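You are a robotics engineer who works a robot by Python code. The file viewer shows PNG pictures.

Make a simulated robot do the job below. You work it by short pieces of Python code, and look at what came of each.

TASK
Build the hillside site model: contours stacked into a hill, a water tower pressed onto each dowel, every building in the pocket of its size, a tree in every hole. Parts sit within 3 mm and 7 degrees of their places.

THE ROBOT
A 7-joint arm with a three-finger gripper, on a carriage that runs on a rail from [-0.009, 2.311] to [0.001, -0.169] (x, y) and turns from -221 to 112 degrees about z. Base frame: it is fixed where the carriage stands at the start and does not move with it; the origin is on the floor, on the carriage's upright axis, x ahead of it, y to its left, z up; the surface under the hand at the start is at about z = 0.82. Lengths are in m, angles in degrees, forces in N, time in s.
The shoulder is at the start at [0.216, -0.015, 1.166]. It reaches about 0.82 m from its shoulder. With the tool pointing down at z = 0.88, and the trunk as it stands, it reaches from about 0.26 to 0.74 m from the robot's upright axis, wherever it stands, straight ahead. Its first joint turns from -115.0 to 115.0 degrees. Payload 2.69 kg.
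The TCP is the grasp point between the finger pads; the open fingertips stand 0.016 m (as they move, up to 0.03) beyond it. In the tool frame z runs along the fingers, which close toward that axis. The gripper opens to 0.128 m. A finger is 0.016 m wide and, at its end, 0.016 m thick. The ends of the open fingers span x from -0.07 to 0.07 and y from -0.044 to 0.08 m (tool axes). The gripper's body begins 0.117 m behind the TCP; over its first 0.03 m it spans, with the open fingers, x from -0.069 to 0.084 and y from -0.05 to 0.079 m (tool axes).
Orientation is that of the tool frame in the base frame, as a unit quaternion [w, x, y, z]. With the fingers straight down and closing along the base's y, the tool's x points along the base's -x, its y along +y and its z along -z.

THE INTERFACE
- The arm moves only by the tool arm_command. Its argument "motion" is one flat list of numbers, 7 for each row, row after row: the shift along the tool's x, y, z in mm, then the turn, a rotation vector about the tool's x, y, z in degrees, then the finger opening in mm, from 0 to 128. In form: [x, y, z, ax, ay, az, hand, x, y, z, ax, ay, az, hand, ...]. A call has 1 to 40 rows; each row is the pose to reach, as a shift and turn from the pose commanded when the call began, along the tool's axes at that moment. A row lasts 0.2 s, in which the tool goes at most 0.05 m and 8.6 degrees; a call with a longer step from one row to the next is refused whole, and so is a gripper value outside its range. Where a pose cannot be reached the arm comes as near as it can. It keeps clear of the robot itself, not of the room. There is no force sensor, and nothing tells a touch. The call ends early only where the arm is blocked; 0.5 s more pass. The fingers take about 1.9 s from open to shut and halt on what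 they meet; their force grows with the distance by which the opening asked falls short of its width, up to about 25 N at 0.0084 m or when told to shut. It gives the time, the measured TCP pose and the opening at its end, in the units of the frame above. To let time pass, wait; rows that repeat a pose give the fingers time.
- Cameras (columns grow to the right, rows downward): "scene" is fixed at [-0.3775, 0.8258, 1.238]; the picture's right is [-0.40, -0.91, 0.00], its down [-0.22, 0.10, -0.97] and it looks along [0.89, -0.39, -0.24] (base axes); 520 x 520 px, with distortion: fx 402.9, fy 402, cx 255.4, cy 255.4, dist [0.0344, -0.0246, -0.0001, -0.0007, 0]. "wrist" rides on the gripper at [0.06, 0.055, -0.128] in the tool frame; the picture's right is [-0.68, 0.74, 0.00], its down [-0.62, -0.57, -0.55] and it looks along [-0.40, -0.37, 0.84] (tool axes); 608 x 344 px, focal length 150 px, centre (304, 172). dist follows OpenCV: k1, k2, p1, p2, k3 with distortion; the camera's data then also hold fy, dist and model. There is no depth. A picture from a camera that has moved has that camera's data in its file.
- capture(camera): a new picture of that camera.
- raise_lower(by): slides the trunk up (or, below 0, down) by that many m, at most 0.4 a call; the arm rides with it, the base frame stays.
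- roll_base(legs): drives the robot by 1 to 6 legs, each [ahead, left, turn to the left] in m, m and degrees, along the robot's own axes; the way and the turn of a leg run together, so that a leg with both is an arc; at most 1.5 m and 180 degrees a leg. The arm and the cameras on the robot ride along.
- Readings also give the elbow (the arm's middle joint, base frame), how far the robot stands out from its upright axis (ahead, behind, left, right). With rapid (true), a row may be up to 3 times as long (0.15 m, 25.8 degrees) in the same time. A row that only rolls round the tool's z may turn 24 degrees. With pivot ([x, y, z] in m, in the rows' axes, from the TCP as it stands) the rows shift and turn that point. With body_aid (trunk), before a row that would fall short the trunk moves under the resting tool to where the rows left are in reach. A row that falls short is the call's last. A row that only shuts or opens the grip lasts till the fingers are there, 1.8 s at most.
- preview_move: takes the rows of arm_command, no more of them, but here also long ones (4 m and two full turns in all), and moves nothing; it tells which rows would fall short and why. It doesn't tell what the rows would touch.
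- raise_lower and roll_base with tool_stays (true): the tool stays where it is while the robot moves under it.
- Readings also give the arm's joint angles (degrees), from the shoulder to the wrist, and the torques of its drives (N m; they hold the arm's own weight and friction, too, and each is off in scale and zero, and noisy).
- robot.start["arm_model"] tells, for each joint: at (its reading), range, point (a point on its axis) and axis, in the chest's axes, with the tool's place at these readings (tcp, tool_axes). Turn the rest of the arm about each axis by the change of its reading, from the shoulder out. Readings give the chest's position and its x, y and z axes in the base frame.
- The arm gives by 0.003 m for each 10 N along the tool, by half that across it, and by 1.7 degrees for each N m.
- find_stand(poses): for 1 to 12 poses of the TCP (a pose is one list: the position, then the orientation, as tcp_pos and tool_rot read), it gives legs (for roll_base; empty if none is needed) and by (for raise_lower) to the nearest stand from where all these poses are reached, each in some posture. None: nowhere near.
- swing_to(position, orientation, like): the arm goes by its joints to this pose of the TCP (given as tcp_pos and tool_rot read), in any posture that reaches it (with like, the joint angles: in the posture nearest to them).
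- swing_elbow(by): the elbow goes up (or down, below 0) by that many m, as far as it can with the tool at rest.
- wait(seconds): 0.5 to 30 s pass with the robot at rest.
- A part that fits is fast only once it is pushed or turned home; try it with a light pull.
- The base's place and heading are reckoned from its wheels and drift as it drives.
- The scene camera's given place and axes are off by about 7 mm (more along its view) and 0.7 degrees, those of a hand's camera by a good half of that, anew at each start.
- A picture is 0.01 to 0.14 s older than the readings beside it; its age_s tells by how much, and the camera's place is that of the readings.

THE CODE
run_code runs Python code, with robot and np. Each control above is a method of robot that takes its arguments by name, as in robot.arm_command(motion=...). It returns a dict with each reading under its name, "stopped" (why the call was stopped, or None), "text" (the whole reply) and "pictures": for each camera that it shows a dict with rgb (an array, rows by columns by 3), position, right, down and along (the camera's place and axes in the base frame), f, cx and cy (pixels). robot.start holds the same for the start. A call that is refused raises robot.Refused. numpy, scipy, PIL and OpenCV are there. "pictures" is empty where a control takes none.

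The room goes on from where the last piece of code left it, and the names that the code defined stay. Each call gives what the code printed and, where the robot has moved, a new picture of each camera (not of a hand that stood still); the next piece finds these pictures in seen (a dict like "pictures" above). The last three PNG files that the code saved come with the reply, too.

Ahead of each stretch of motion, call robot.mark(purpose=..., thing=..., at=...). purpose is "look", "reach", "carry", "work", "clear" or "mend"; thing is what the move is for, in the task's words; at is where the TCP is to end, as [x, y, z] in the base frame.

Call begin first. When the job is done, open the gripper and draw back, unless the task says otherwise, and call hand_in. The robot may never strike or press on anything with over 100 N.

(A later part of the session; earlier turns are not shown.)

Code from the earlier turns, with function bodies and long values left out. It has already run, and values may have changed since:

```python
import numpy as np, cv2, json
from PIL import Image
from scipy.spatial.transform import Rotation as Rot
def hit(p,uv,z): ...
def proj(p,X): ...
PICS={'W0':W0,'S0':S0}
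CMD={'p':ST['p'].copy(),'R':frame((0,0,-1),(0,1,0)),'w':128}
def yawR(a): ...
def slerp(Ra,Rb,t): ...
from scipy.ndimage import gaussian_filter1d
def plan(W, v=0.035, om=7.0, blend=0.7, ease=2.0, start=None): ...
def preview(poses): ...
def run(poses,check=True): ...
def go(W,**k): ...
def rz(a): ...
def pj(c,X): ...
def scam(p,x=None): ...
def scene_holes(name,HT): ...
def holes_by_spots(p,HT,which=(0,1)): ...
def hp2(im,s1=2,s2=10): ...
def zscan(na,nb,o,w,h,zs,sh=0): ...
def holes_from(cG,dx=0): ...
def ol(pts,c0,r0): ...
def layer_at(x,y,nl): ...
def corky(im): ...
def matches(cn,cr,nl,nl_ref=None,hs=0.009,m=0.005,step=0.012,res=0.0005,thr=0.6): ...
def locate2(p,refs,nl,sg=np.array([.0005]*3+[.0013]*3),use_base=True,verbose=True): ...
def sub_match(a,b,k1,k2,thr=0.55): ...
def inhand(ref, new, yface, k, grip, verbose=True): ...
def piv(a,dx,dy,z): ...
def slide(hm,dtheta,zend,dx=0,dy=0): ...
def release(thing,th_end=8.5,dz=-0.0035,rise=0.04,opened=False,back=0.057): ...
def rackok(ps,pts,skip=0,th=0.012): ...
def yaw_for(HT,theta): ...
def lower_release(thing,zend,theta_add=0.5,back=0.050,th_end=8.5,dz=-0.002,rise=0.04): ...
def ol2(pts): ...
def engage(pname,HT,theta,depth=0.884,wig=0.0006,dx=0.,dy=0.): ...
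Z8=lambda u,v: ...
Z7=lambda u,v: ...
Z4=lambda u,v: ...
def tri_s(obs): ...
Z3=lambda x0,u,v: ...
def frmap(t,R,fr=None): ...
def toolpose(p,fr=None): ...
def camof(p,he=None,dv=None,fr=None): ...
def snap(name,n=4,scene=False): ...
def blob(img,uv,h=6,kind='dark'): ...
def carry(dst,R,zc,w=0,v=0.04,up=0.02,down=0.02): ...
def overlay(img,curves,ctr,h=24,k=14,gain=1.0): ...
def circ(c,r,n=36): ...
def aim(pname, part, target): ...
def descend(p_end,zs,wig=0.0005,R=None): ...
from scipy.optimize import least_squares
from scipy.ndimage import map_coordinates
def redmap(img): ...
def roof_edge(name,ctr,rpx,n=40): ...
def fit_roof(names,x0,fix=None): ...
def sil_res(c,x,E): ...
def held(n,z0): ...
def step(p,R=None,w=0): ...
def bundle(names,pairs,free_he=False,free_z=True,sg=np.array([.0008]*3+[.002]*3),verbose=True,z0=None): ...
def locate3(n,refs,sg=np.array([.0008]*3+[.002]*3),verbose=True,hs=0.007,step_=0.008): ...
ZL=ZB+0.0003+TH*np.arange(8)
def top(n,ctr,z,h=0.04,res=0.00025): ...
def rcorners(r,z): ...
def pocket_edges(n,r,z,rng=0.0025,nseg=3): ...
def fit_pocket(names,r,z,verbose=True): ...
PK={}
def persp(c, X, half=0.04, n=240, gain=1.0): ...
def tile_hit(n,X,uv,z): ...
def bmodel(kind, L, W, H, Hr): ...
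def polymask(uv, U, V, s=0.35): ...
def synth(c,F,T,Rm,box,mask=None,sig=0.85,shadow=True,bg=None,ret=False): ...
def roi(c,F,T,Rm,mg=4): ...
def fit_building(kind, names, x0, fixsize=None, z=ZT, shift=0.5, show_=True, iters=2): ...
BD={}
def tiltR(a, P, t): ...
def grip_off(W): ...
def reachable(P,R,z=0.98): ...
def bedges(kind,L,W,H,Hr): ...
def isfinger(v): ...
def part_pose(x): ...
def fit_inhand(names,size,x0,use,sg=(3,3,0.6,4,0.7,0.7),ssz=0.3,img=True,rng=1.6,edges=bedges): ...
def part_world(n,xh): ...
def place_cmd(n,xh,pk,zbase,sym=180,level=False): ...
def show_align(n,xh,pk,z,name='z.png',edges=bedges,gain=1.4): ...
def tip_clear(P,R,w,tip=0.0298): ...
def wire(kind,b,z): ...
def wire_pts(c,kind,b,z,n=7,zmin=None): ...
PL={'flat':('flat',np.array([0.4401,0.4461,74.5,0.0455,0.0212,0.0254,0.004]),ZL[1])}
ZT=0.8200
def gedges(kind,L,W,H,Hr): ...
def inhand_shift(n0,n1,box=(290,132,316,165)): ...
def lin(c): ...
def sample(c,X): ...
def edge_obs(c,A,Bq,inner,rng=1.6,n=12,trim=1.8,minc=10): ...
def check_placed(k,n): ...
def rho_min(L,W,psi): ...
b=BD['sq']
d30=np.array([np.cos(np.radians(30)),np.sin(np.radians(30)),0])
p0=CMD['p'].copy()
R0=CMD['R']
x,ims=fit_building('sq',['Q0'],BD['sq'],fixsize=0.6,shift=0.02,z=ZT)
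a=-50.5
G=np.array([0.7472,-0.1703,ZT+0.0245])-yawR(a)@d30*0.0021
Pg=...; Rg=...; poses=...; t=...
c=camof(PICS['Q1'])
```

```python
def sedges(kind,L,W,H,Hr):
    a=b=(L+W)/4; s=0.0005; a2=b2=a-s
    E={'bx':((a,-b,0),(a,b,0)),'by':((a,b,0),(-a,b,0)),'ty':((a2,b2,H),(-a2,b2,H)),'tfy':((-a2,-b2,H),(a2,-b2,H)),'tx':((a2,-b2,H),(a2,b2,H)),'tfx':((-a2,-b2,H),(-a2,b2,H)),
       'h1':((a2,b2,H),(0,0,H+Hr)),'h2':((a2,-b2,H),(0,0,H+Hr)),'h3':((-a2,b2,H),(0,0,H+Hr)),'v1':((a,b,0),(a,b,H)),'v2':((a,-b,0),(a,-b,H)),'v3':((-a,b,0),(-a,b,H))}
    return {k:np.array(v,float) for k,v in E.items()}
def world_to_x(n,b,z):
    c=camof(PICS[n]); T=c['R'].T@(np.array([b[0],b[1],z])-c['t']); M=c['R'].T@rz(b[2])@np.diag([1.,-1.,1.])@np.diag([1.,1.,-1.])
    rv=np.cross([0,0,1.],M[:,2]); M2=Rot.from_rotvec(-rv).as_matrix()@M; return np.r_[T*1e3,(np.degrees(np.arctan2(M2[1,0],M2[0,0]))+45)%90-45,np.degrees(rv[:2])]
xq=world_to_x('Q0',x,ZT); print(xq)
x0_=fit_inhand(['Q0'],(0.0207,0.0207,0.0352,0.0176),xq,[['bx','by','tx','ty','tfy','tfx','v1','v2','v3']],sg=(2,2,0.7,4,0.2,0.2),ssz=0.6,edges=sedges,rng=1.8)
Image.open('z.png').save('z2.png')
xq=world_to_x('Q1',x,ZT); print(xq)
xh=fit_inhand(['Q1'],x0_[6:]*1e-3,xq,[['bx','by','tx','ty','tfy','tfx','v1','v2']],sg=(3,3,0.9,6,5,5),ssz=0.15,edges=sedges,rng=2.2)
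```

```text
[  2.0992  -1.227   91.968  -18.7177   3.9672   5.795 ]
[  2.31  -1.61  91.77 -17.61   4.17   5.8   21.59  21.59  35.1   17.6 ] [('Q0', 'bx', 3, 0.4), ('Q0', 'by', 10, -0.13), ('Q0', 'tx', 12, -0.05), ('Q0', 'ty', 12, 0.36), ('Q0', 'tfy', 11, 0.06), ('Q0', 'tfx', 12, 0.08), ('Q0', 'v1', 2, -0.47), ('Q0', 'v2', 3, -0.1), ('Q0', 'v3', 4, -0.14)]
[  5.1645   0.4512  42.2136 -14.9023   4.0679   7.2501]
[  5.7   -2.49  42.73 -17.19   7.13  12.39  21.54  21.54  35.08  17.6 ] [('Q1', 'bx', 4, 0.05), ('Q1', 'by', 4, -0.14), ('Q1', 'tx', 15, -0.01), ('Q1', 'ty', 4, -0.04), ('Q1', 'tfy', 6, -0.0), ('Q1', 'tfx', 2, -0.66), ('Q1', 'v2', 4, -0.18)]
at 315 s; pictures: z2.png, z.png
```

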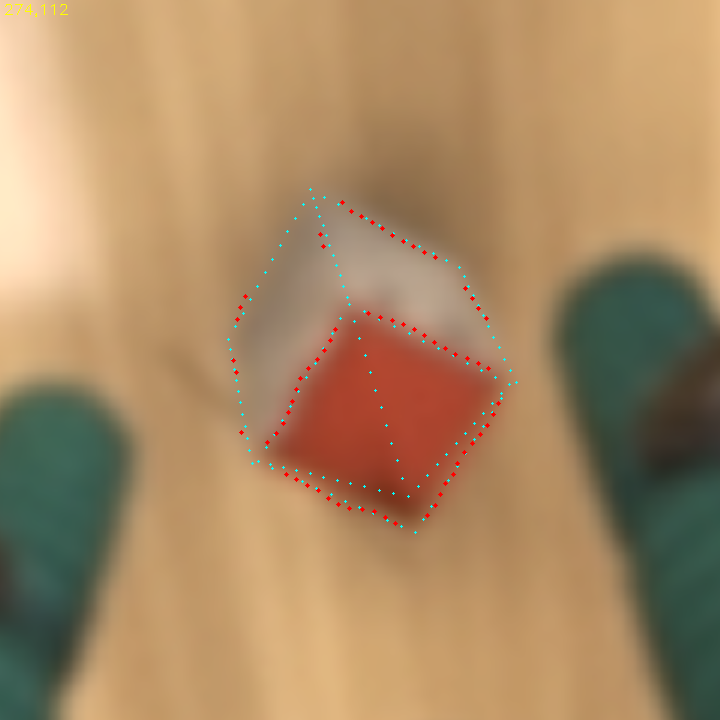

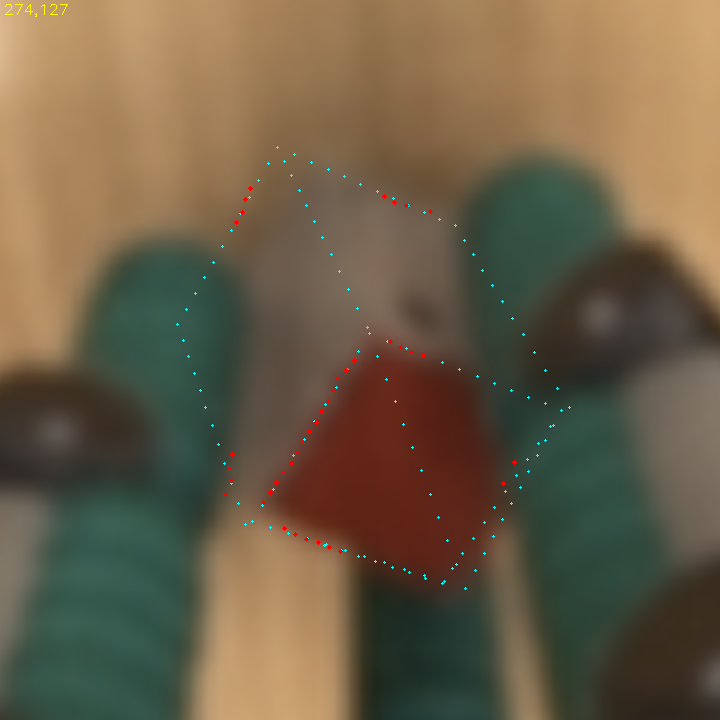

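```python
pk=PK['sq']; Rp=yawR(pk[2]-90-17); Pp=np.array([pk[0],pk[1],ZL[5]])-Rp@np.array([0.003,0.0005,0.0425])
robot.mark(purpose='carry',thing='square tower building to its pocket',at=(Pp-[0,0,0.006]).round(4).tolist())
p0=CMD['p'].copy()
r=go([(p0-Rg[:,2]*0.04,Rg,0,0.025),(np.array([0.70,-0.09,0.955]),slerp(Rg,Rp,0.2),0),(np.array([0.565,0.21,0.96]),slerp(Rg,Rp,0.95),0),(Pp+[0,0,0.025],Rp,0,0.025)],v=0.045,om=7.5)
snap('Q2',n=10,scene=True)
c=locate3('Q2',['B2','B5','N7','J2'])
C=rcorners(pk,ZL[5]); L=np.vstack([np.linspace(C[i],C[(i+1)%4],10) for i in range(4)])
def scene_inhand(n,xh,edges,h=18,k=20,gain=1.2):
    cs=scam(PICS['S'+n]); c=camof(PICS[n]); T,Rm=part_pose(xh); E=np.vstack([np.linspace(*e,8) for e in edges('',*(xh[6:]*1e-3)).values()])
    X=(E@Rm.T+T)@c['R'].T+c['t']; return overlay(PICS['S'+n]['rgb'],[proj(cs,X)],proj(cs,X.mean(0)),h=h,k=k,gain=gain)
xa_=np.r_[1.8,1.05,42.5,-17,0,0,21,21,35.1,17.6]
Image.fromarray(np.hstack([overlay(PICS['Q2']['rgb'],[pj(c,L)],(304,150),h=30,k=12,gain=1.3),scene_inhand('Q2',xa_,sedges)])).save('z2.png')
xh=fit_inhand(['Q2'],xa_[6:]*1e-3,[3.5,0,42.5,-17,2,4],[['bx','by','tx','ty','tfy','tfx','v1','v2']],sg=(3,3,0.9,6,5,5),ssz=0.25,edges=sedges,rng=2.0)
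```

```text
t 318.7 stop None tcp [0.5521 0.2744 0.9388] rot [0.001, 0.093, 0.996, 0.001] w 0.0264 
  q [-29.8   6.4  37.4 100.5 -12.7  48.8  20.8] tq [ -1.32  -0.43 -17.07  -4.98   0.06   0.01  -0.08] chest [0.0003 0.0467 1.1618] xyh [-0.0003, 0.0458, -0.5]
  meas-cmd mm [0.4 0.7 1.5] deg [ 0.1  -0.12 -0.17]
  loc Q2 [-0.99 -0.92 -0.53] [-0.09  0.04 -0.02] [206, 172, 229, 150] [0.08 0.08] t [0.5506 0.2729 0.9387]
[  2.77  -0.1   41.67 -16.62   3.75   6.42  21.18  21.18  35.18  17.6 ] [('Q2', 'bx', 6, -0.32), ('Q2', 'by', 12, 0.08), ('Q2', 'tx', 8, -0.1), ('Q2', 'ty', 5, 0.06), ('Q2', 'tfy', 8, 0.05), ('Q2', 'v1', 11, -0.02), ('Q2', 'v2', 5, 0.34)]
at 319 s; pictures: scene, wrist, z2.png, z.png
```

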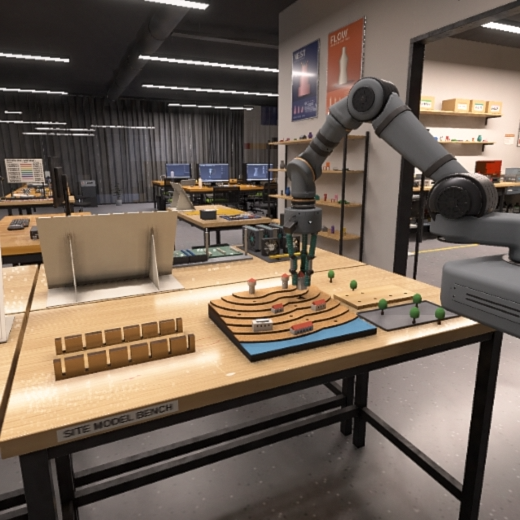

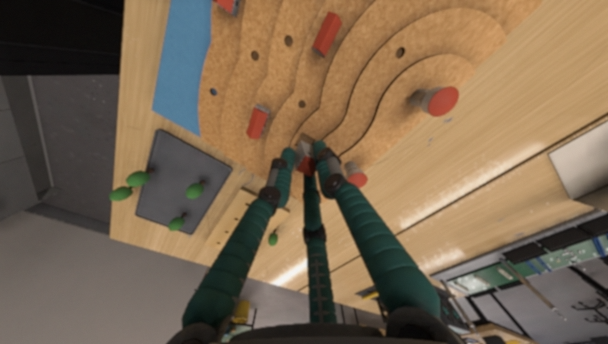

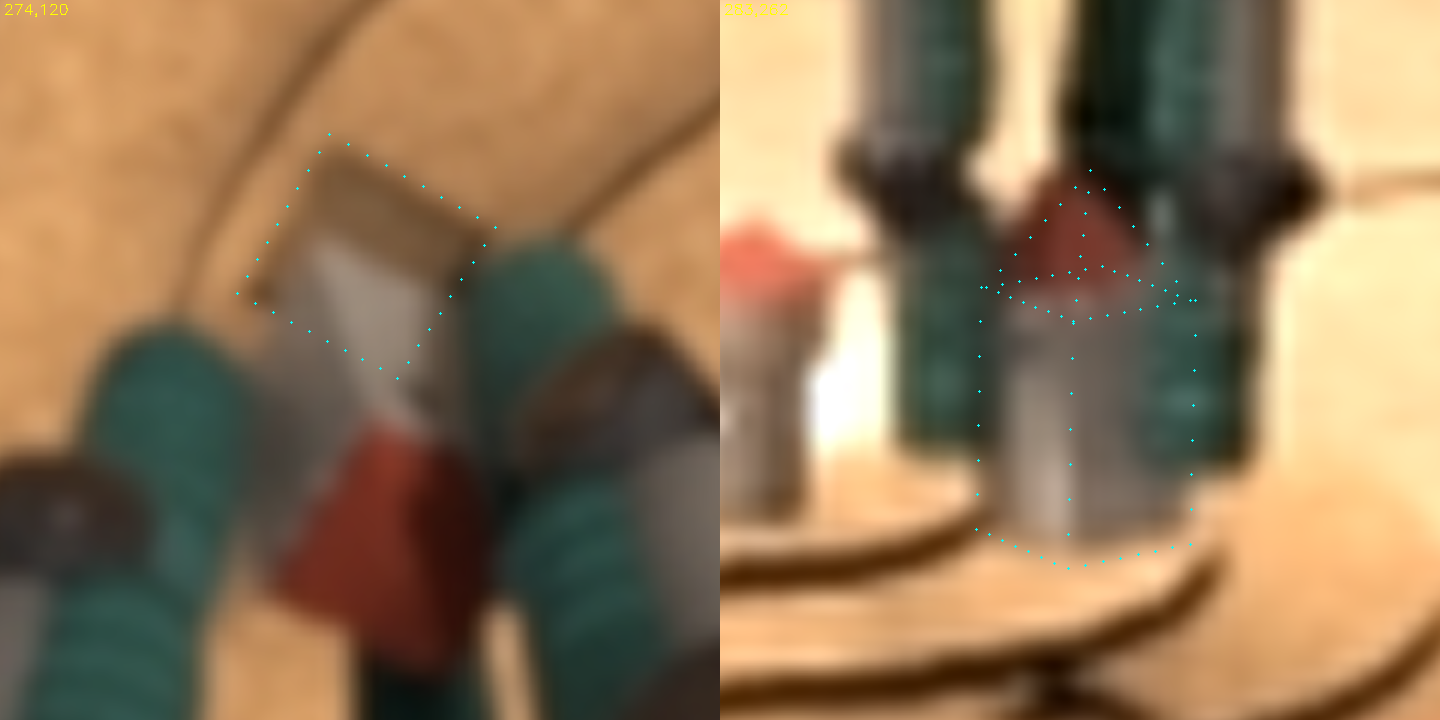

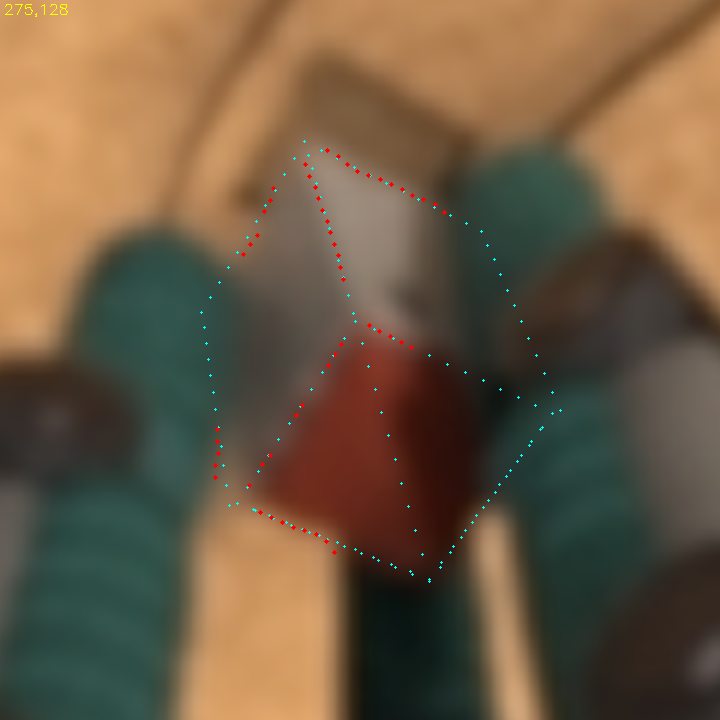

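```python
c=camof(PICS['Q2']); cs=scam(PICS['SQ2'])
def fing_pts(c,w):
    out=[]
    for az in (90,210,330):
        ctr=np.array([(w*5e-4+0.008)*np.cos(np.radians(az)),(w*5e-4+0.008)*np.sin(np.radians(az)),0.0298]); out.append(circ(ctr,0.008,12)@c['R'].T+c['t'])
    return np.vstack(out)
a_=scene_inhand('Q2',xh,sedges,h=16,k=22)
T,Rm=part_pose(xh); X=(np.vstack([np.linspace(*e,8) for e in sedges('',*(xh[6:]*1e-3)).values()])@Rm.T+T)@c['R'].T+c['t']
b_=overlay(PICS['SQ2']['rgb'],[proj(cs,fing_pts(c,26.4))],proj(cs,X.mean(0)),h=16,k=22,gain=1.2)
Image.fromarray(np.hstack([a_,b_])).save('z.png')
```

```text
at 319 s; pictures: z.png
```

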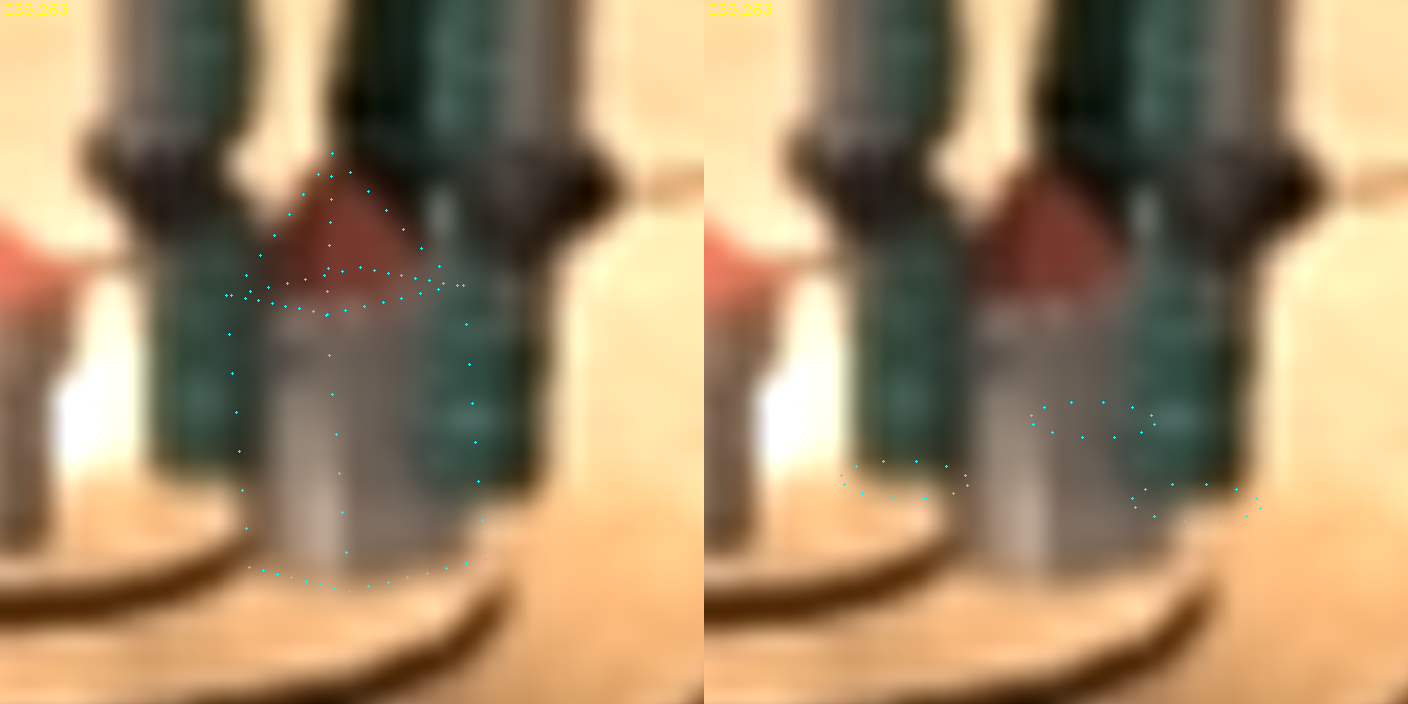

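```python
xh=fit_inhand(['Q2'],(0.0209,0.0209,0.0351,0.0176),[2.5,0,41.7,-17,3.0,5.2],[['bx','by','tx','ty','tfy','tfx','v1','v2']],sg=(3,3,0.6,6,0.8,0.8),ssz=0.15,edges=sedges,rng=2.0,img=False)
p,R=place_cmd('Q2',xh,pk,ZL[5]+0.003,sym=90,level=True)
r=go([(p,R,0)],v=0.015,om=4)
snap('Q3',n=10,scene=True); c=locate3('Q3',['Q2','B5','N7']); print(inhand_shift('Q2','Q3',(297,152,313,174)))
xh3=fit_inhand(['Q2','Q3'],(0.0209,0.0209,0.0351,0.0176),[2.5,0,41.7,-17,3.0,5.2],[['bx','by','tx','ty','tfy','tfx','v1','v2'],['tx','ty','tfy','tfx','v1','v2']],sg=(3,3,0.6,6,0.8,0.8),ssz=0.15,edges=sedges,rng=2.0,img=False)
p,R=place_cmd('Q3',xh,pk,ZL[5],sym=90); show_align('Q3',xh,pk,ZL[5],edges=sedges,gain=1.4); print(tip_clear(c['t'],c['R'],26.4))
Image.fromarray(scene_inhand('Q3',xh,sedges,h=16,k=22)).save('z2.png')
```

```text
[  2.63   0.28  41.16 -17.59   3.69   6.06  20.99  20.99  35.16  17.6 ] [('Q2', 'bx', 6, 0.03), ('Q2', 'by', 12, 0.06), ('Q2', 'tx', 15, -0.07), ('Q2', 'ty', 5, 0.15), ('Q2', 'tfy', 7, 0.11), ('Q2', 'v1', 12, -0.01), ('Q2', 'v2', 3, 0.64)]
  part off by [-0.67 -1.14 24.77] yaw 0.29 tilt [6.58 2.52]
t 319.8 stop None tcp [0.5476 0.2719 0.9143] rot [0.055, 0.093, 0.994, 0.03] w 0.0264 
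  q [-31.4   8.7  36.2 112.7  -6.6  27.8  25.6] tq [ -1.4   -0.23 -15.42  -5.07  -0.15  -0.08   0.01] chest [0.0002 0.0466 1.1618] xyh [-0.0003, 0.0458, -0.5]
  meas-cmd mm [ 0.  -1.1  1.8] deg [ 0.3  -0.02  0.12]
  loc Q3 [-0.07 -0.14 -0.52] [-0.06  0.06 -0.05] [245, 160, 210] [0.09 0.08] t [0.5477 0.2722 0.9136]
[ 0.18 -0.17]
[  2.5    0.35  41.2  -18.46   3.96   6.08  20.98  20.98  35.16  17.6 ] [('Q2', 'bx', 6, 0.12), ('Q2', 'by', 12, 0.03), ('Q2', 'tx', 15, 0.04), ('Q2', 'ty', 5, 0.06), ('Q2', 'tfy', 6, 0.18), ('Q2', 'v1', 12, 0.01), ('Q2', 'v2', 3, 0.74), ('Q3', 'tx', 2, 0.09), ('Q3', 'ty', 3, 0.02), ('Q3', 'v1', 12, -0.05), ('Q3', 'v2', 6, -0.66)]
  part off by [1.08 0.19 2.74] yaw 0.35 tilt [ 0.14 -0.28]
[np.float64(15.7), np.float64(9.4), np.float64(11.7)]
at 320 s; pictures: scene, wrist, z.png, z2.png
```

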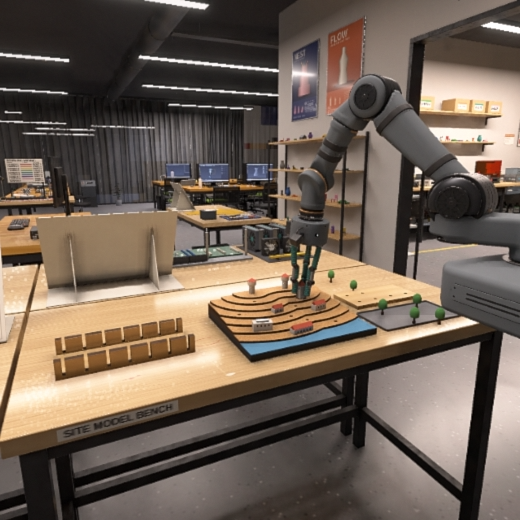

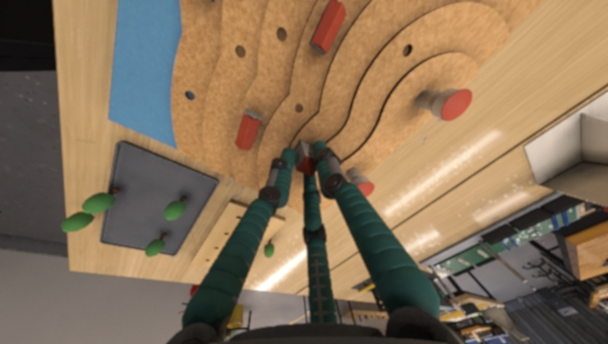

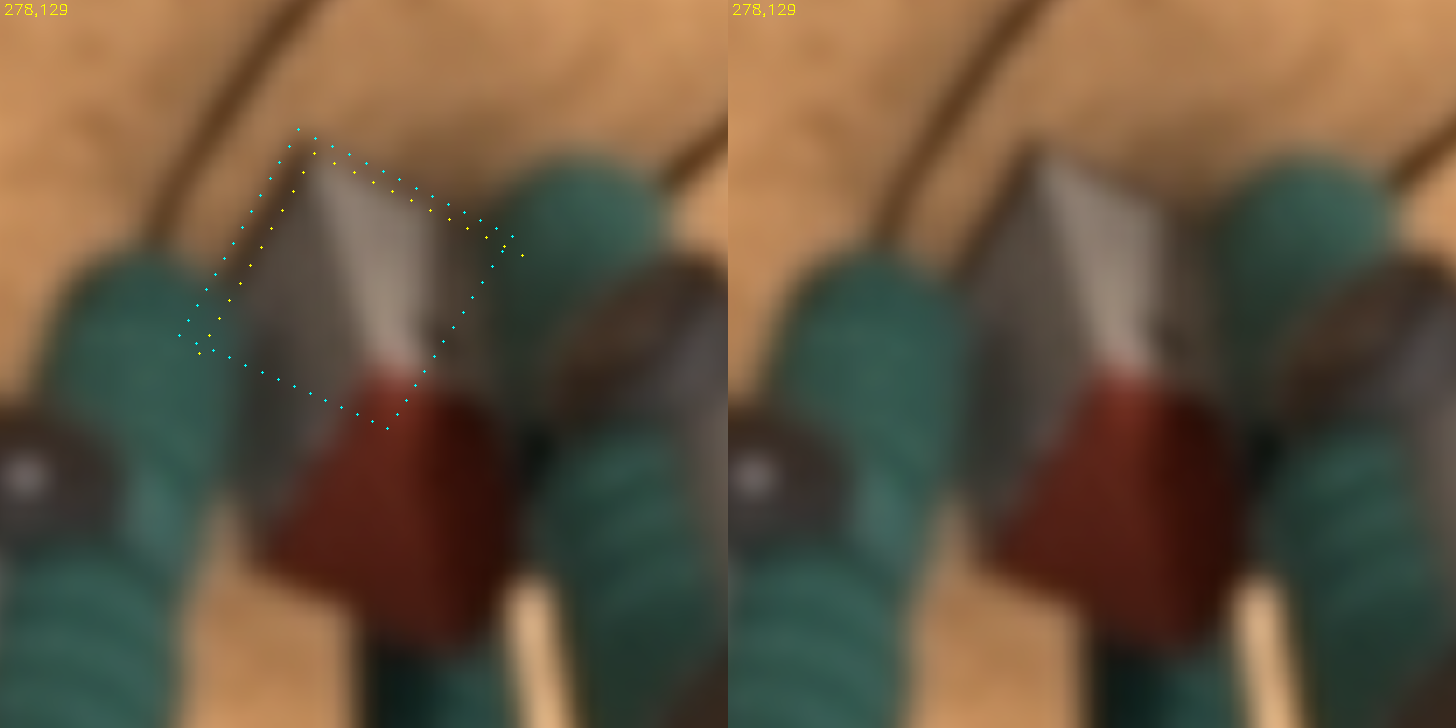

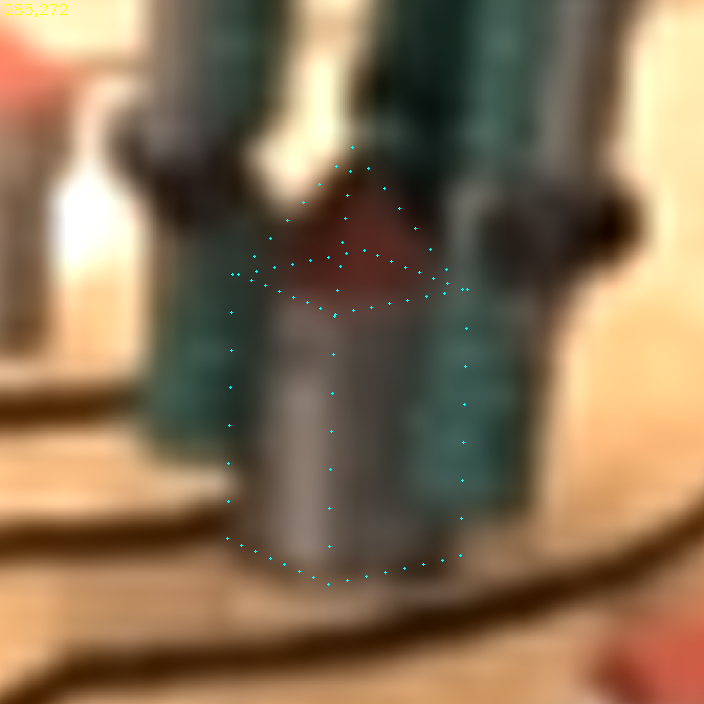

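```python
r=run([(p+[0,0,0.002],R,0),(p+[0,0,0.0007],R,0),(p-[0,0,0.0006],R,0),(p-[0,0,0.002],R,0),(p-[0,0,0.0035],R,0)])
snap('Q4',n=6,scene=True); c=locate3('Q4',['Q2','Q3']); p,R=place_cmd('Q4',xh,pk,ZL[5],sym=90); print(tip_clear(c['t'],c['R'],26.4),tip_clear(c['t'],c['R'],42),inhand_shift('Q3','Q4',(297,152,313,174)))
Image.fromarray(np.hstack([overlay(PICS[n]['rgb'],[],(305,156),h=24,k=14,gain=1.7) for n in ('Q3','Q4')])).save('z.png')
```

```text
t 321.0 stop None tcp [0.5467 0.2721 0.9076] rot [0.054, 0.098, 0.993, 0.03] w 0.0264 
  q [-31.7   8.9  37.1 113.   -6.5  26.5  26.7] tq [ -1.29  -0.33 -15.98  -4.27   0.15  -0.13  -0.01] chest [0.0003 0.0466 1.1618] xyh [-0.0003, 0.0459, -0.5]
  meas-cmd mm [ 0.2 -0.8  1.4] deg [ 0.35  0.1  -0.11]
  loc Q4 [-0.18  0.48 -0.89] [-0.04 -0.02 -0.02] [236, 247] [0.09 0.12] t [0.5466 0.2727 0.9073]
  part off by [-0.04  0.67 -3.58] yaw -0.12 tilt [ 0.16 -0.25]
[np.float64(9.4), np.float64(3.1), np.float64(5.4)] [np.float64(9.9), np.float64(3.5), np.float64(10.4)] [-0.25  0.12]
at 321 s; pictures: scene, wrist, z.png
```

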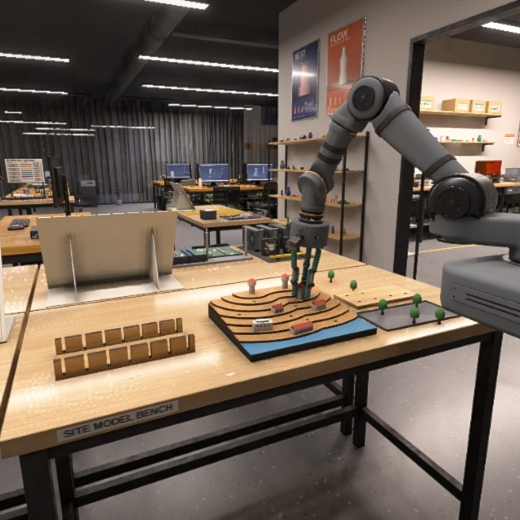

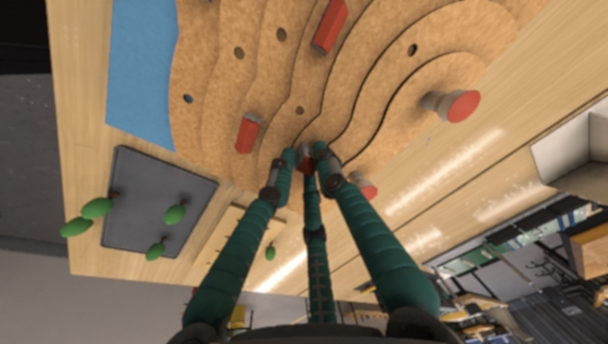

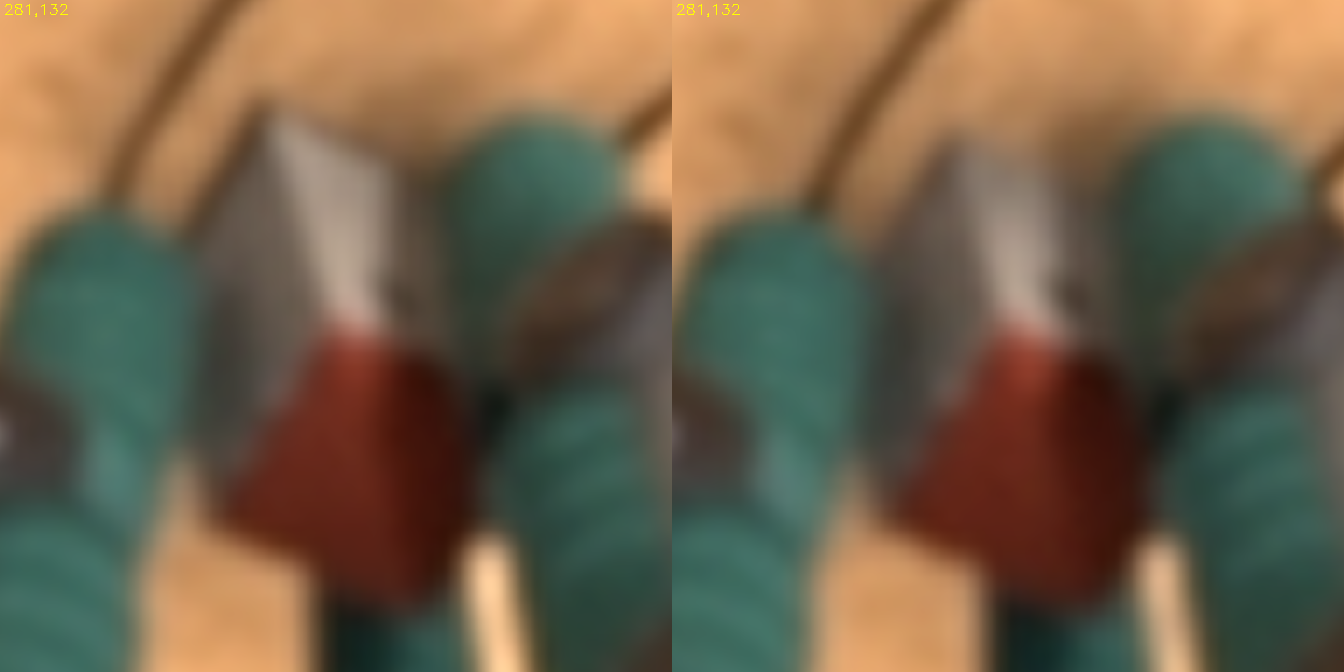

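```python
pe=CMD['p']-[0,0.0003,0.002]; r=run([(pe,CMD['R'],0)])
robot.mark(purpose='clear',thing='square tower building',at=(pe+[0,0,0.05]).round(4).tolist())
r=run([(pe,CMD['R'],44)])
snap('Q5',n=6,scene=True); c=locate3('Q5',['Q4','Q3'])
PL['sq']=('sq',np.array([pk[0],pk[1],pk[2],0.0208,0.0208,0.0352,0.0176]),ZL[4]); check_placed('sq','Q5')
HOL={'L1':(1,0.415,0.255),'L2':(2,0.446,0.32),'L3':(3,0.471,0.351),'L4a':(4,0.519,0.311),'L4b':(4,0.527,0.472),'L6':(6,0.570,0.409)}
def fit_hole(names,ctr,z,r0=0.0045,verbose=True):
    x=np.array([ctr[0],ctr[1],r0]); 
    for it in range(3):
        E={}
        for n in names:
            c=camof(PICS[n]); A=np.linspace(0,2*np.pi,24,endpoint=False); S=np.arange(-0.003,0.0031,0.0001) if it==0 else np.arange(-0.002,0.0021,0.0001)
            D=np.c_[np.cos(A),np.sin(A),0*A]; X=np.array([x[0],x[1],z])+(x[2]+S)[None,:,None]*D[:,None,:]; v=sample(c,X); o=[]
            if np.isnan(v).any() or (v[:,-1,0]<v[:,-1,1]*1.25).any(): continue
            for d,pr in zip(D,v):
                g=np.gradient(gaussian_filter1d(pr[:,0],2)); i=np.argmax(g)
                if i<2 or i>len(S)-3: continue
                w=np.clip(g-0.6*g[i],0,None); P=np.array([x[0],x[1],z])+(x[2]+w@S/w.sum())*d; o.append((P[0],P[1],np.linalg.norm(pj(c,P+d*0.001)-pj(c,P))))
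            if len(o)>12: E[n]=np.array(o)
        def f1(y,e): return (np.hypot(e[:,0]-y[0],e[:,1]-y[1])-y[2])*1e3*e[:,2]
        x=least_squares(f1,x,args=(np.vstack(list(E.values())),),x_scale=1e-3,loss='soft_l1',f_scale=0.2).x
    if verbose: print(np.round(x*1e3,2),{n:np.round((least_squares(f1,x,args=(e,),x_scale=1e-3).x-x)*1e3,1).tolist() for n,e in E.items()})
    return x
HP={}
for k,(l,x_,y_) in HOL.items():
    ns={'L1':['F2','F3','F6','L2','L3','B5','Q3'],'L2':['F3','F6','H2b','H4b','J3','N6','Q2','B5'],'L3':['F3','F6','H2b','H4b','J3','N6','Q2','B5'],'L4a':['F3','H2b','H4b','J2','J3','N6','Q2','B5'],'L4b':['N3','N4','N6','T3'],'L6':['N3','N6','N7','B2','B5','Q2','Q3']}[k]
    c0=camof(PICS[ns[0]]); uv=blob(c0['rgb'],pj(c0,[x_,y_,ZL[l]])[0],h=8); P=hit(c0,[uv],ZL[l]); print(k,end=' '); HP[k]=(l,fit_hole(ns,P,ZL[l]))
```

```text
t 321.5 stop None tcp [0.5465 0.2721 0.9071] rot [0.055, 0.098, 0.993, 0.029] w 0.0264 
  q [-31.8   8.9  37.2 113.1  -6.5  26.2  26.8] tq [ -1.77  -0.26 -14.53  -3.35  -0.03  -0.12   0.06] chest [-0.      0.0466  1.1618] xyh [-0.0003, 0.0458, -0.5]
  meas-cmd mm [ 0.  -0.5  2.9] deg [ 0.23 -0.   -0.12]
t 322.3 stop None tcp [0.546  0.2728 0.9042] rot [0.055, 0.098, 0.993, 0.029] w 0.044 
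  q [-31.8   9.   37.3 113.3  -6.4  25.9  26.9] tq [ -0.97  -0.01 -15.86  -4.47   0.04  -0.1   -0.04] chest [0.0002 0.0466 1.1618] xyh [-0.0003, 0.0458, -0.5]
  meas-cmd mm [-0.5  0.2 -0. ] deg [ 0.23 -0.   -0.12]
  loc Q5 [-0.05 -0.4   0.84] [0.01 0.01 0.02] [232, 229] [0.06 0.06] t [0.5463 0.2726 0.9055]
L1 [418.26 251.92   4.62] {'F2': [-0.0, 0.0, -0.0], 'F6': [0.0, -0.0, -0.0], 'L2': [0.1, -0.0, 0.0], 'L3': [0.1, -0.1, 0.0], 'B5': [-0.0, 0.1, -0.0], 'Q3': [-0.1, 0.0, -0.0]}
L2 [445.97 318.38   4.61] {'F3': [-0.0, 0.0, -0.0], 'F6': [0.1, -0.1, -0.0], 'H2b': [0.0, 0.0, 0.0], 'H4b': [0.1, -0.0, 0.0], 'J3': [-0.0, -0.0, 0.1], 'N6': [0.0, 0.0, -0.0], 'Q2': [-0.1, -0.0, 0.0]}
L3 [470.31 351.28   4.65] {'F3': [-0.1, 0.0, -0.1], 'F6': [0.1, -0.1, -0.1], 'H2b': [0.1, -0.0, 0.0], 'H4b': [0.1, -0.0, -0.0], 'J3': [-0.1, 0.0, 0.1], 'N6': [0.1, -0.0, -0.0], 'Q2': [-0.2, -0.0, 0.1]}
L4a [517.37 310.81   4.61] {'F3': [-0.0, 0.1, -0.2], 'H2b': [0.0, 0.1, -0.0], 'H4b': [-0.0, 0.1, -0.0], 'J2': [-0.0, -0.1, 0.0], 'J3': [0.0, -0.0, 0.1], 'N6': [-0.0, 0.1, -0.1], 'Q2': [0.1, -0.0, 0.0], 'B5': [0.0, 0.0, 0.1]}
L4b [524.89 471.24   4.69] {'N3': [0.0, 0.0, 0.0], 'N4': [-0.0, -0.0, 0.0], 'N6': [0.0, 0.0, 0.0], 'T3': [-0.1, 0.1, -0.2]}
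L6 [567.45 409.43   4.63] {'N3': [0.1, -0.0, -0.0], 'N6': [0.0, -0.1, 0.0], 'N7': [0.0, 0.0, 0.0], 'B2': [0.0, 0.0, 0.0], 'B5': [-0.0, -0.0, 0.0], 'Q2': [-0.0, 0.0, -0.0], 'Q3': [-0.0, 0.0, -0.0]}
at 322 s; pictures: scene, wrist, z.png
```

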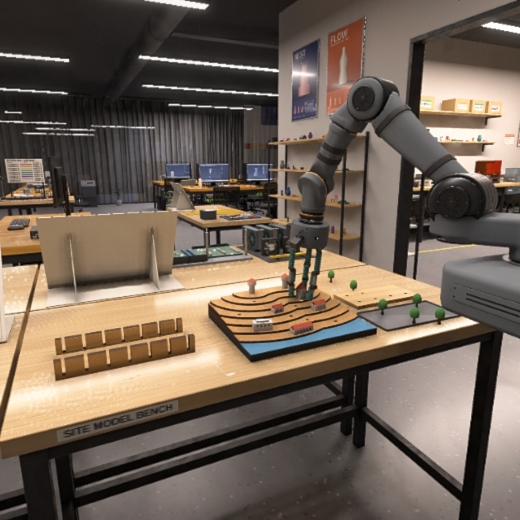

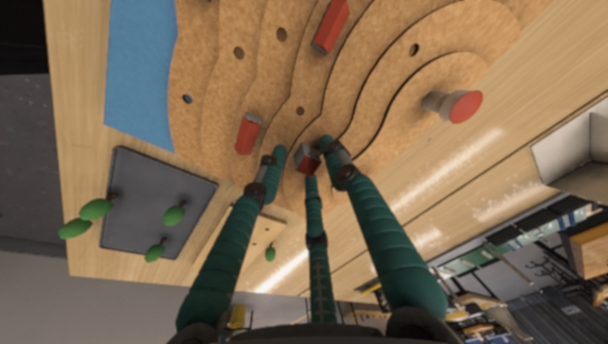

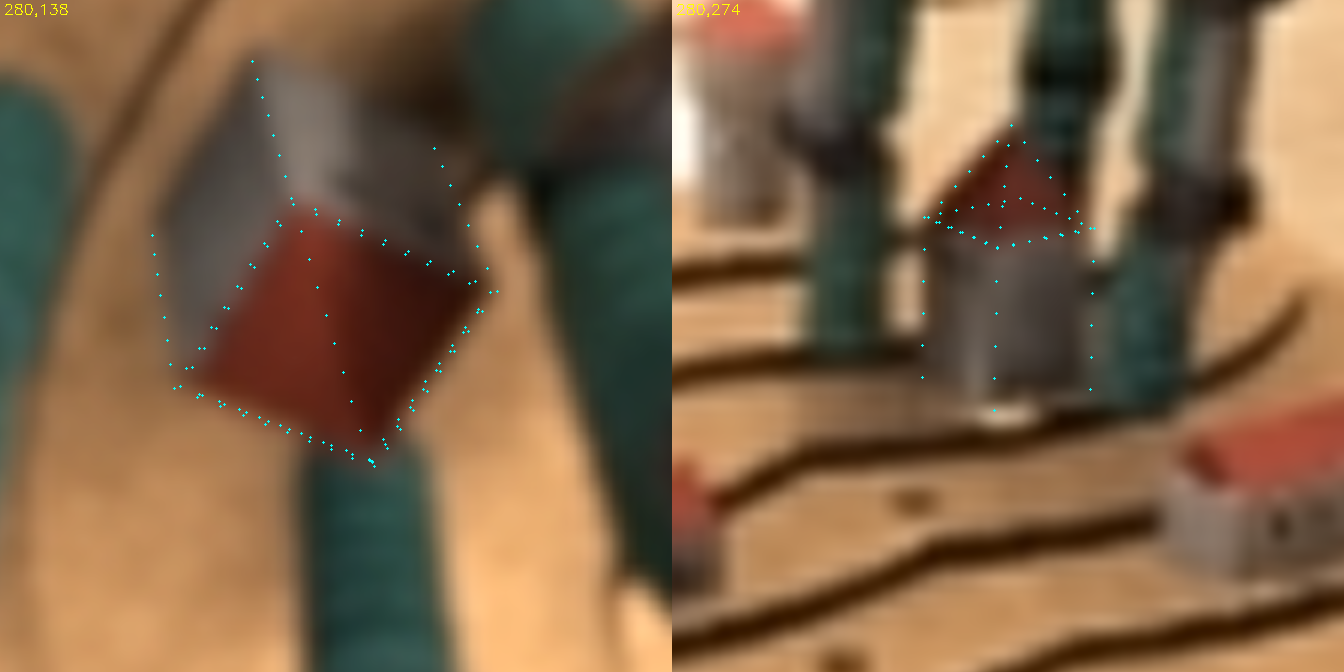

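```python
TR={1:(0.7744,0.0184,ZT),2:(0.6424,0.0224,ZT),3:(0.4494,0.0728,ZT+0.004),4:(0.4419,-0.0451,ZT+0.004),5:(0.3628,0.0441,ZT+0.004),6:(0.3377,-0.0182,ZT)}
rows=[]
for k,X in TR.items():
    X=np.array(X)+[0,0,0.023]; cand=[]
    for n,p_ in PICS.items():
        if n[0]=='S' or p_.get('stand')!=2: continue
        c=camof(p_)
        if (X-c['position'])@c['along']<0.02: continue
        u=pj(c,X+[0,0,0.008])[0]
        if not(12<u[0]<596 and 12<u[1]<332): continue
        I=p_['rgb'][int(u[1])-1:int(u[1])+2,int(u[0])-1:int(u[0])+2].astype(float).mean((0,1))
        if not(I[1]>1.25*I[0] and I[1]>1.4*I[2]): continue
        d=X-c['position']; sc=np.linalg.norm(pj(c,X+[0,0,0.001])-pj(c,X)); cand.append((sc,n))
    cand.sort(reverse=True); print(k,[(n,round(float(s),2)) for s,n in cand[:12]])
    ims=[]
    for s,n in cand[:12:2]:
        im=persp(camof(PICS[n]),X,half=0.032,n=230,gain=1.3)[0].copy(); cv2.putText(im,n,(3,14),0,0.5,(255,255,0),1); ims.append(im)
    while len(ims)<6: ims.append(ims[0]*0)
    rows.append(np.hstack(ims))
Image.fromarray(np.vstack(rows)).save('z.png')
```

```text
1 [('L1', 0.94), ('F6', 0.77), ('L0', 0.73), ('B1', 0.62), ('N2', 0.58), ('J5', 0.57), ('J4', 0.57), ('J3', 0.55), ('J2', 0.52), ('F1', 0.49), ('H0', 0.48), ('J0', 0.46)]
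2 [('L1', 1.28), ('F6', 1.0), ('L0', 0.91), ('J1', 0.83), ('H1b', 0.76), ('B1', 0.64), ('J0', 0.6), ('H0', 0.59), ('F1', 0.53), ('B0', 0.47), ('N2', 0.46), ('N6', 0.46)]
3 [('B1', 0.9), ('F1', 0.74), ('B8', 0.71), ('B7', 0.71), ('N6', 0.71), ('N5', 0.71), ('B5', 0.7), ('B6', 0.69), ('B4', 0.69), ('N4', 0.68), ('B3', 0.63), ('Q5', 0.61)]
4 [('N2', 0.96), ('N1', 0.96), ('B7', 0.73), ('B8', 0.73), ('B5', 0.72), ('B6', 0.71), ('B4', 0.71), ('N6', 0.7), ('N5', 0.7), ('F1', 0.7), ('N4', 0.68), ('B3', 0.66)]
5 [('B7', 1.08), ('B5', 1.07), ('B8', 1.07), ('B6', 1.04), ('B4', 1.03), ('F1', 0.98), ('N6', 0.96), ('N5', 0.96), ('B3', 0.95), ('N4', 0.92), ('Q5', 0.87), ('Q4', 0.85)]
6 [('B8', 1.09), ('B6', 1.07), ('B4', 1.06), ('F1', 1.06), ('B3', 0.98), ('N5', 0.98), ('N4', 0.93), ('Q5', 0.9), ('Q4', 0.89), ('Q3', 0.86), ('B2', 0.85), ('N3', 0.77)]
at 322 s; pictures: z.png
```

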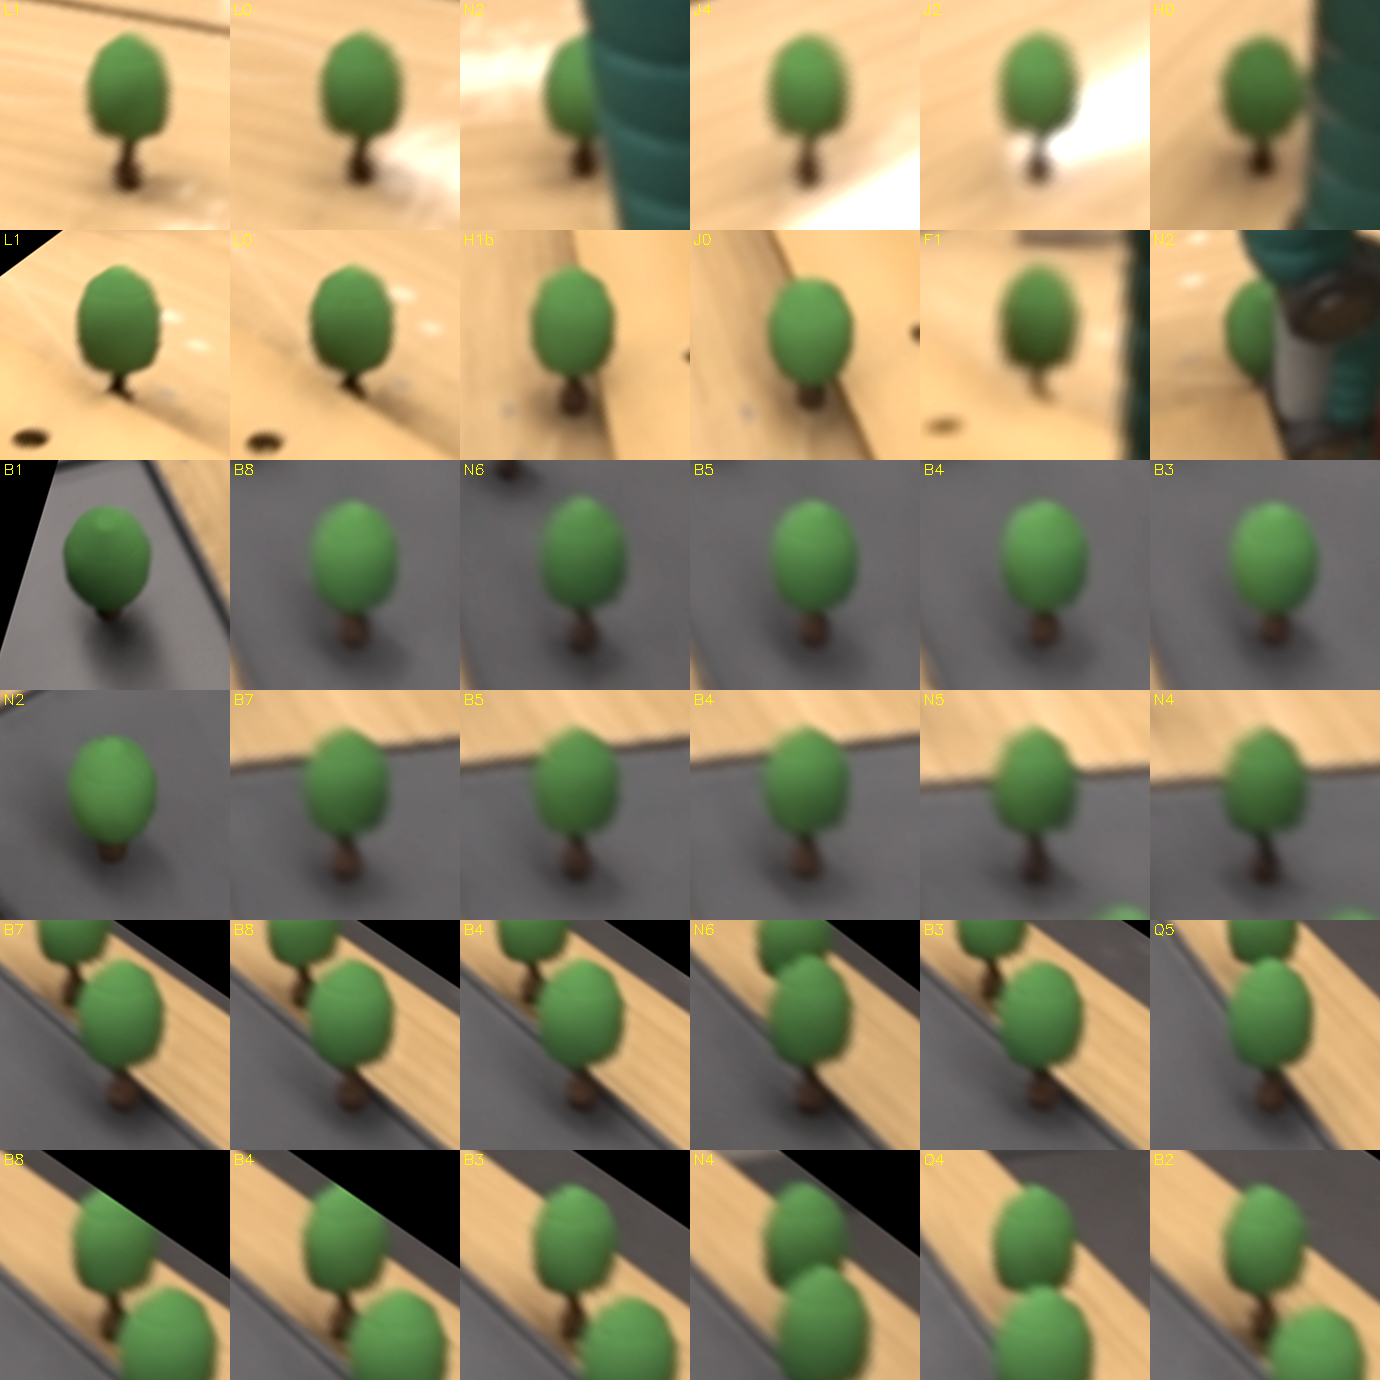

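```python
from scipy.spatial import ConvexHull
def crown_edge(c,ctr,rpx,n=36,skip_finger=True):
    I=c['rgb'].astype(float); uv=np.array(ctr,float); out=[]
    for a in np.linspace(0,2*np.pi,n,endpoint=False):
        d=np.array([np.cos(a),np.sin(a)]); rs=np.arange(0,rpx*1.5+5,0.1); P=uv+rs[:,None]*d
        if P[-1,0]<0 or P[-1,0]>607 or P[-1,1]<0 or P[-1,1]>343: continue
        col=np.stack([map_coordinates(I[...,k],[P[:,1],P[:,0]],order=1) for k in range(3)],1)
        gr=(col[:,1]>1.2*col[:,0])&(col[:,1]>1.45*col[:,2]); i=np.argmax(~gr)
        if i<12 or i>len(rs)-22: continue
        i0=max(i-22,0); i1=min(i+22,len(rs)-1); cl=(col/255)**2.2; c0,c1=cl[i0],cl[i1]
        if col[i1,1]>col[i1,0]+4 and skip_finger: continue
        ax=np.array([1,-0.6,0.3]) if abs((c1-c0)@[1,-0.6,0.3])>0.01 else c1-c0
        f=((cl[i0:i1+1]-c0)@ax)/((c1-c0)@ax+1e-12); j=np.argmax(f>0.5); out.append(P[i0+j])
    return np.array(out).reshape(-1,2)
ZS=np.array([0.0,0.003,0.008,0.014,0.020,0.026,0.031])
def crown_pts(foot,up,prof):
    # prof: z0 (crown's bottom above the foot), height scale, radii
    up=np.array(up,float); e1=np.cross(up,[0,1.,0]); e1/=np.linalg.norm(e1); e2=np.cross(up,e1); A=np.linspace(0,2*np.pi,24,endpoint=False)
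    ring=np.cos(A)[:,None]*e1+np.sin(A)[:,None]*e2
    return np.vstack([foot+up*(prof[0]+z*prof[1])+ring*r for z,r in zip(ZS,prof[2:])])
def hull_res(c,X,E):
    eq=ConvexHull(pj(c,X)).equations; return (E@eq[:,:2].T+eq[:,2]).max(1)
prof0=np.array([0.016,1.0,0.007,0.0102,0.0116,0.0116,0.0102,0.0065,0.001])
TV={1:['L1','F6','L0','J4','J2','F1'],2:['L1','F6','L0','J1','H1b','B1','J0','H0'],3:['B1','F1','B5','N6','Q5','B0','N7'],4:['N1','B5','N6','F1','B0','B1','Q5'],5:['B5','F1','N6','F0','N7','Q5'],6:['F1','F0','B3','B2','Q4','N7']}
OB=[]
for k,ns in TV.items():
    for n in ns:
        c=camof(PICS[n]); uv=pj(c,crown_pts(np.array(TR[k]),[0,0,1],prof0)); ctr=blob(c['rgb'],(uv.min(0)+uv.max(0))/2,h=int(np.ptp(uv,axis=0).min()*0.55)+1,kind='green')
        E=crown_edge(c,ctr,np.ptp(uv,axis=0).max()/2)
        if len(E)>14: OB.append((k,n,c,E))
nm=sorted({o[1] for o in OB})
def unp(x):
    prof=x[:9]*1e-3; prof[1]=x[1]/30; return prof,{k:np.array([x[10+2*(k-1)]*1e-3,x[11+2*(k-1)]*1e-3,ZT+(x[9]*1e-3 if k in(3,4,5) else 0)]) for k in TR},{n:x[22+3*i:25+3*i]*1e-3 for i,n in enumerate(nm)}
x0=np.r_[prof0*1e3,4,np.array([TR[k][:2] for k in TR]).ravel()*1e3,np.zeros(3*len(nm))]; x0[1]=30
def res(x):
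    prof,ft,dv=unp(x); out=[(x[:9]-x0[:9])/2,(x[22:].reshape(-1,3)/np.array([[0.3 if 'dv' in PICS[n] else 0.8] for n in nm])).ravel()]
    for k,n,c,E in OB:
        r=hull_res(c,crown_pts(ft[k]-dv[n],[0,0,1],prof),E)/0.3; out.append(np.sign(r)*np.sqrt(np.log1p(r*r))*0.5)
    return np.concatenate(out)
def jac(x):
    r0=res(x); return np.stack([(res(x+e*0.05)-r0)/0.05 for e in np.eye(len(x))],1)
s=least_squares(res,x0,jac,max_nfev=15); PROF,FT,dv=unp(s.x); print(np.round(s.x[:10],2)); print({k:np.round(v,4) for k,v in FT.items()})
print([(k,n,round(float(np.median(np.abs(hull_res(c,crown_pts(FT[k]-dv[n],[0,0,1],PROF),E)))),2)) for k,n,c,E in OB])
ims=[]
for k,n in [(2,'L1'),(1,'L1'),(4,'N1'),(5,'B5'),(6,'F1'),(3,'F1')]:
    c=camof(PICS[n]); uv=pj(c,crown_pts(FT[k]-dv[n],[0,0,1],PROF)); ims.append(overlay(c['rgb'],[uv[ConvexHull(uv).vertices],pj(c,circ(FT[k]-dv[n],0.004,10))],pj(c,FT[k]+[0,0,0.024])[0],h=34,k=7,gain=1.2))
Image.fromarray(np.vstack([np.hstack(ims[:3]),np.hstack(ims[3:])])).save('z.png')
```

```text
[17.78 27.41  6.25 10.02 11.32 11.44 10.81  8.18  2.5   4.  ]
{1: array([0.7761, 0.0163, 0.82  ]), 2: array([0.6428, 0.0229, 0.82  ]), 3: array([0.4479, 0.0756, 0.824 ]), 4: array([ 0.4423, -0.0435,  0.824 ]), 5: array([0.3625, 0.0462, 0.824 ]), 6: array([ 0.3384, -0.0176,  0.82  ])}
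[(1, 'L1', 0.31), (1, 'F6', 0.43), (1, 'L0', 0.4), (1, 'J4', 0.59), (1, 'J2', 0.65), (1, 'F1', 0.68), (2, 'L1', 0.3), (2, 'F6', 0.53), (2, 'L0', 0.3), (2, 'J1', 0.08), (2, 'H1b', 0.16), (2, 'B1', 0.41), (2, 'J0', 0.1), (2, 'H0', 0.16), (3, 'B1', 0.74), (3, 'F1', 0.31), (3, 'B5', 0.19), (3, 'N6', 0.11), (3, 'Q5', 0.11), (3, 'B0', 0.27), (3, 'N7', 0.11), (4, 'N1', 0.43), (4, 'B5', 0.16), (4, 'N6', 0.13), (4, 'F1', 0.41), (4, 'B0', 0.21), (4, 'B1', 0.29), (4, 'Q5', 0.15), (5, 'B5', 0.14), (5, 'F1', 0.17), (5, 'N6', 0.24), (5, 'F0', 0.15), (5, 'N7', 0.12), (5, 'Q5', 0.08), (6, 'F1', 0.14), (6, 'F0', 0.13), (6, 'B3', 0.27), (6, 'B2', 0.28), (6, 'Q4', 0.19), (6, 'N7', 0.25)]
at 322 s; pictures: z.png
```

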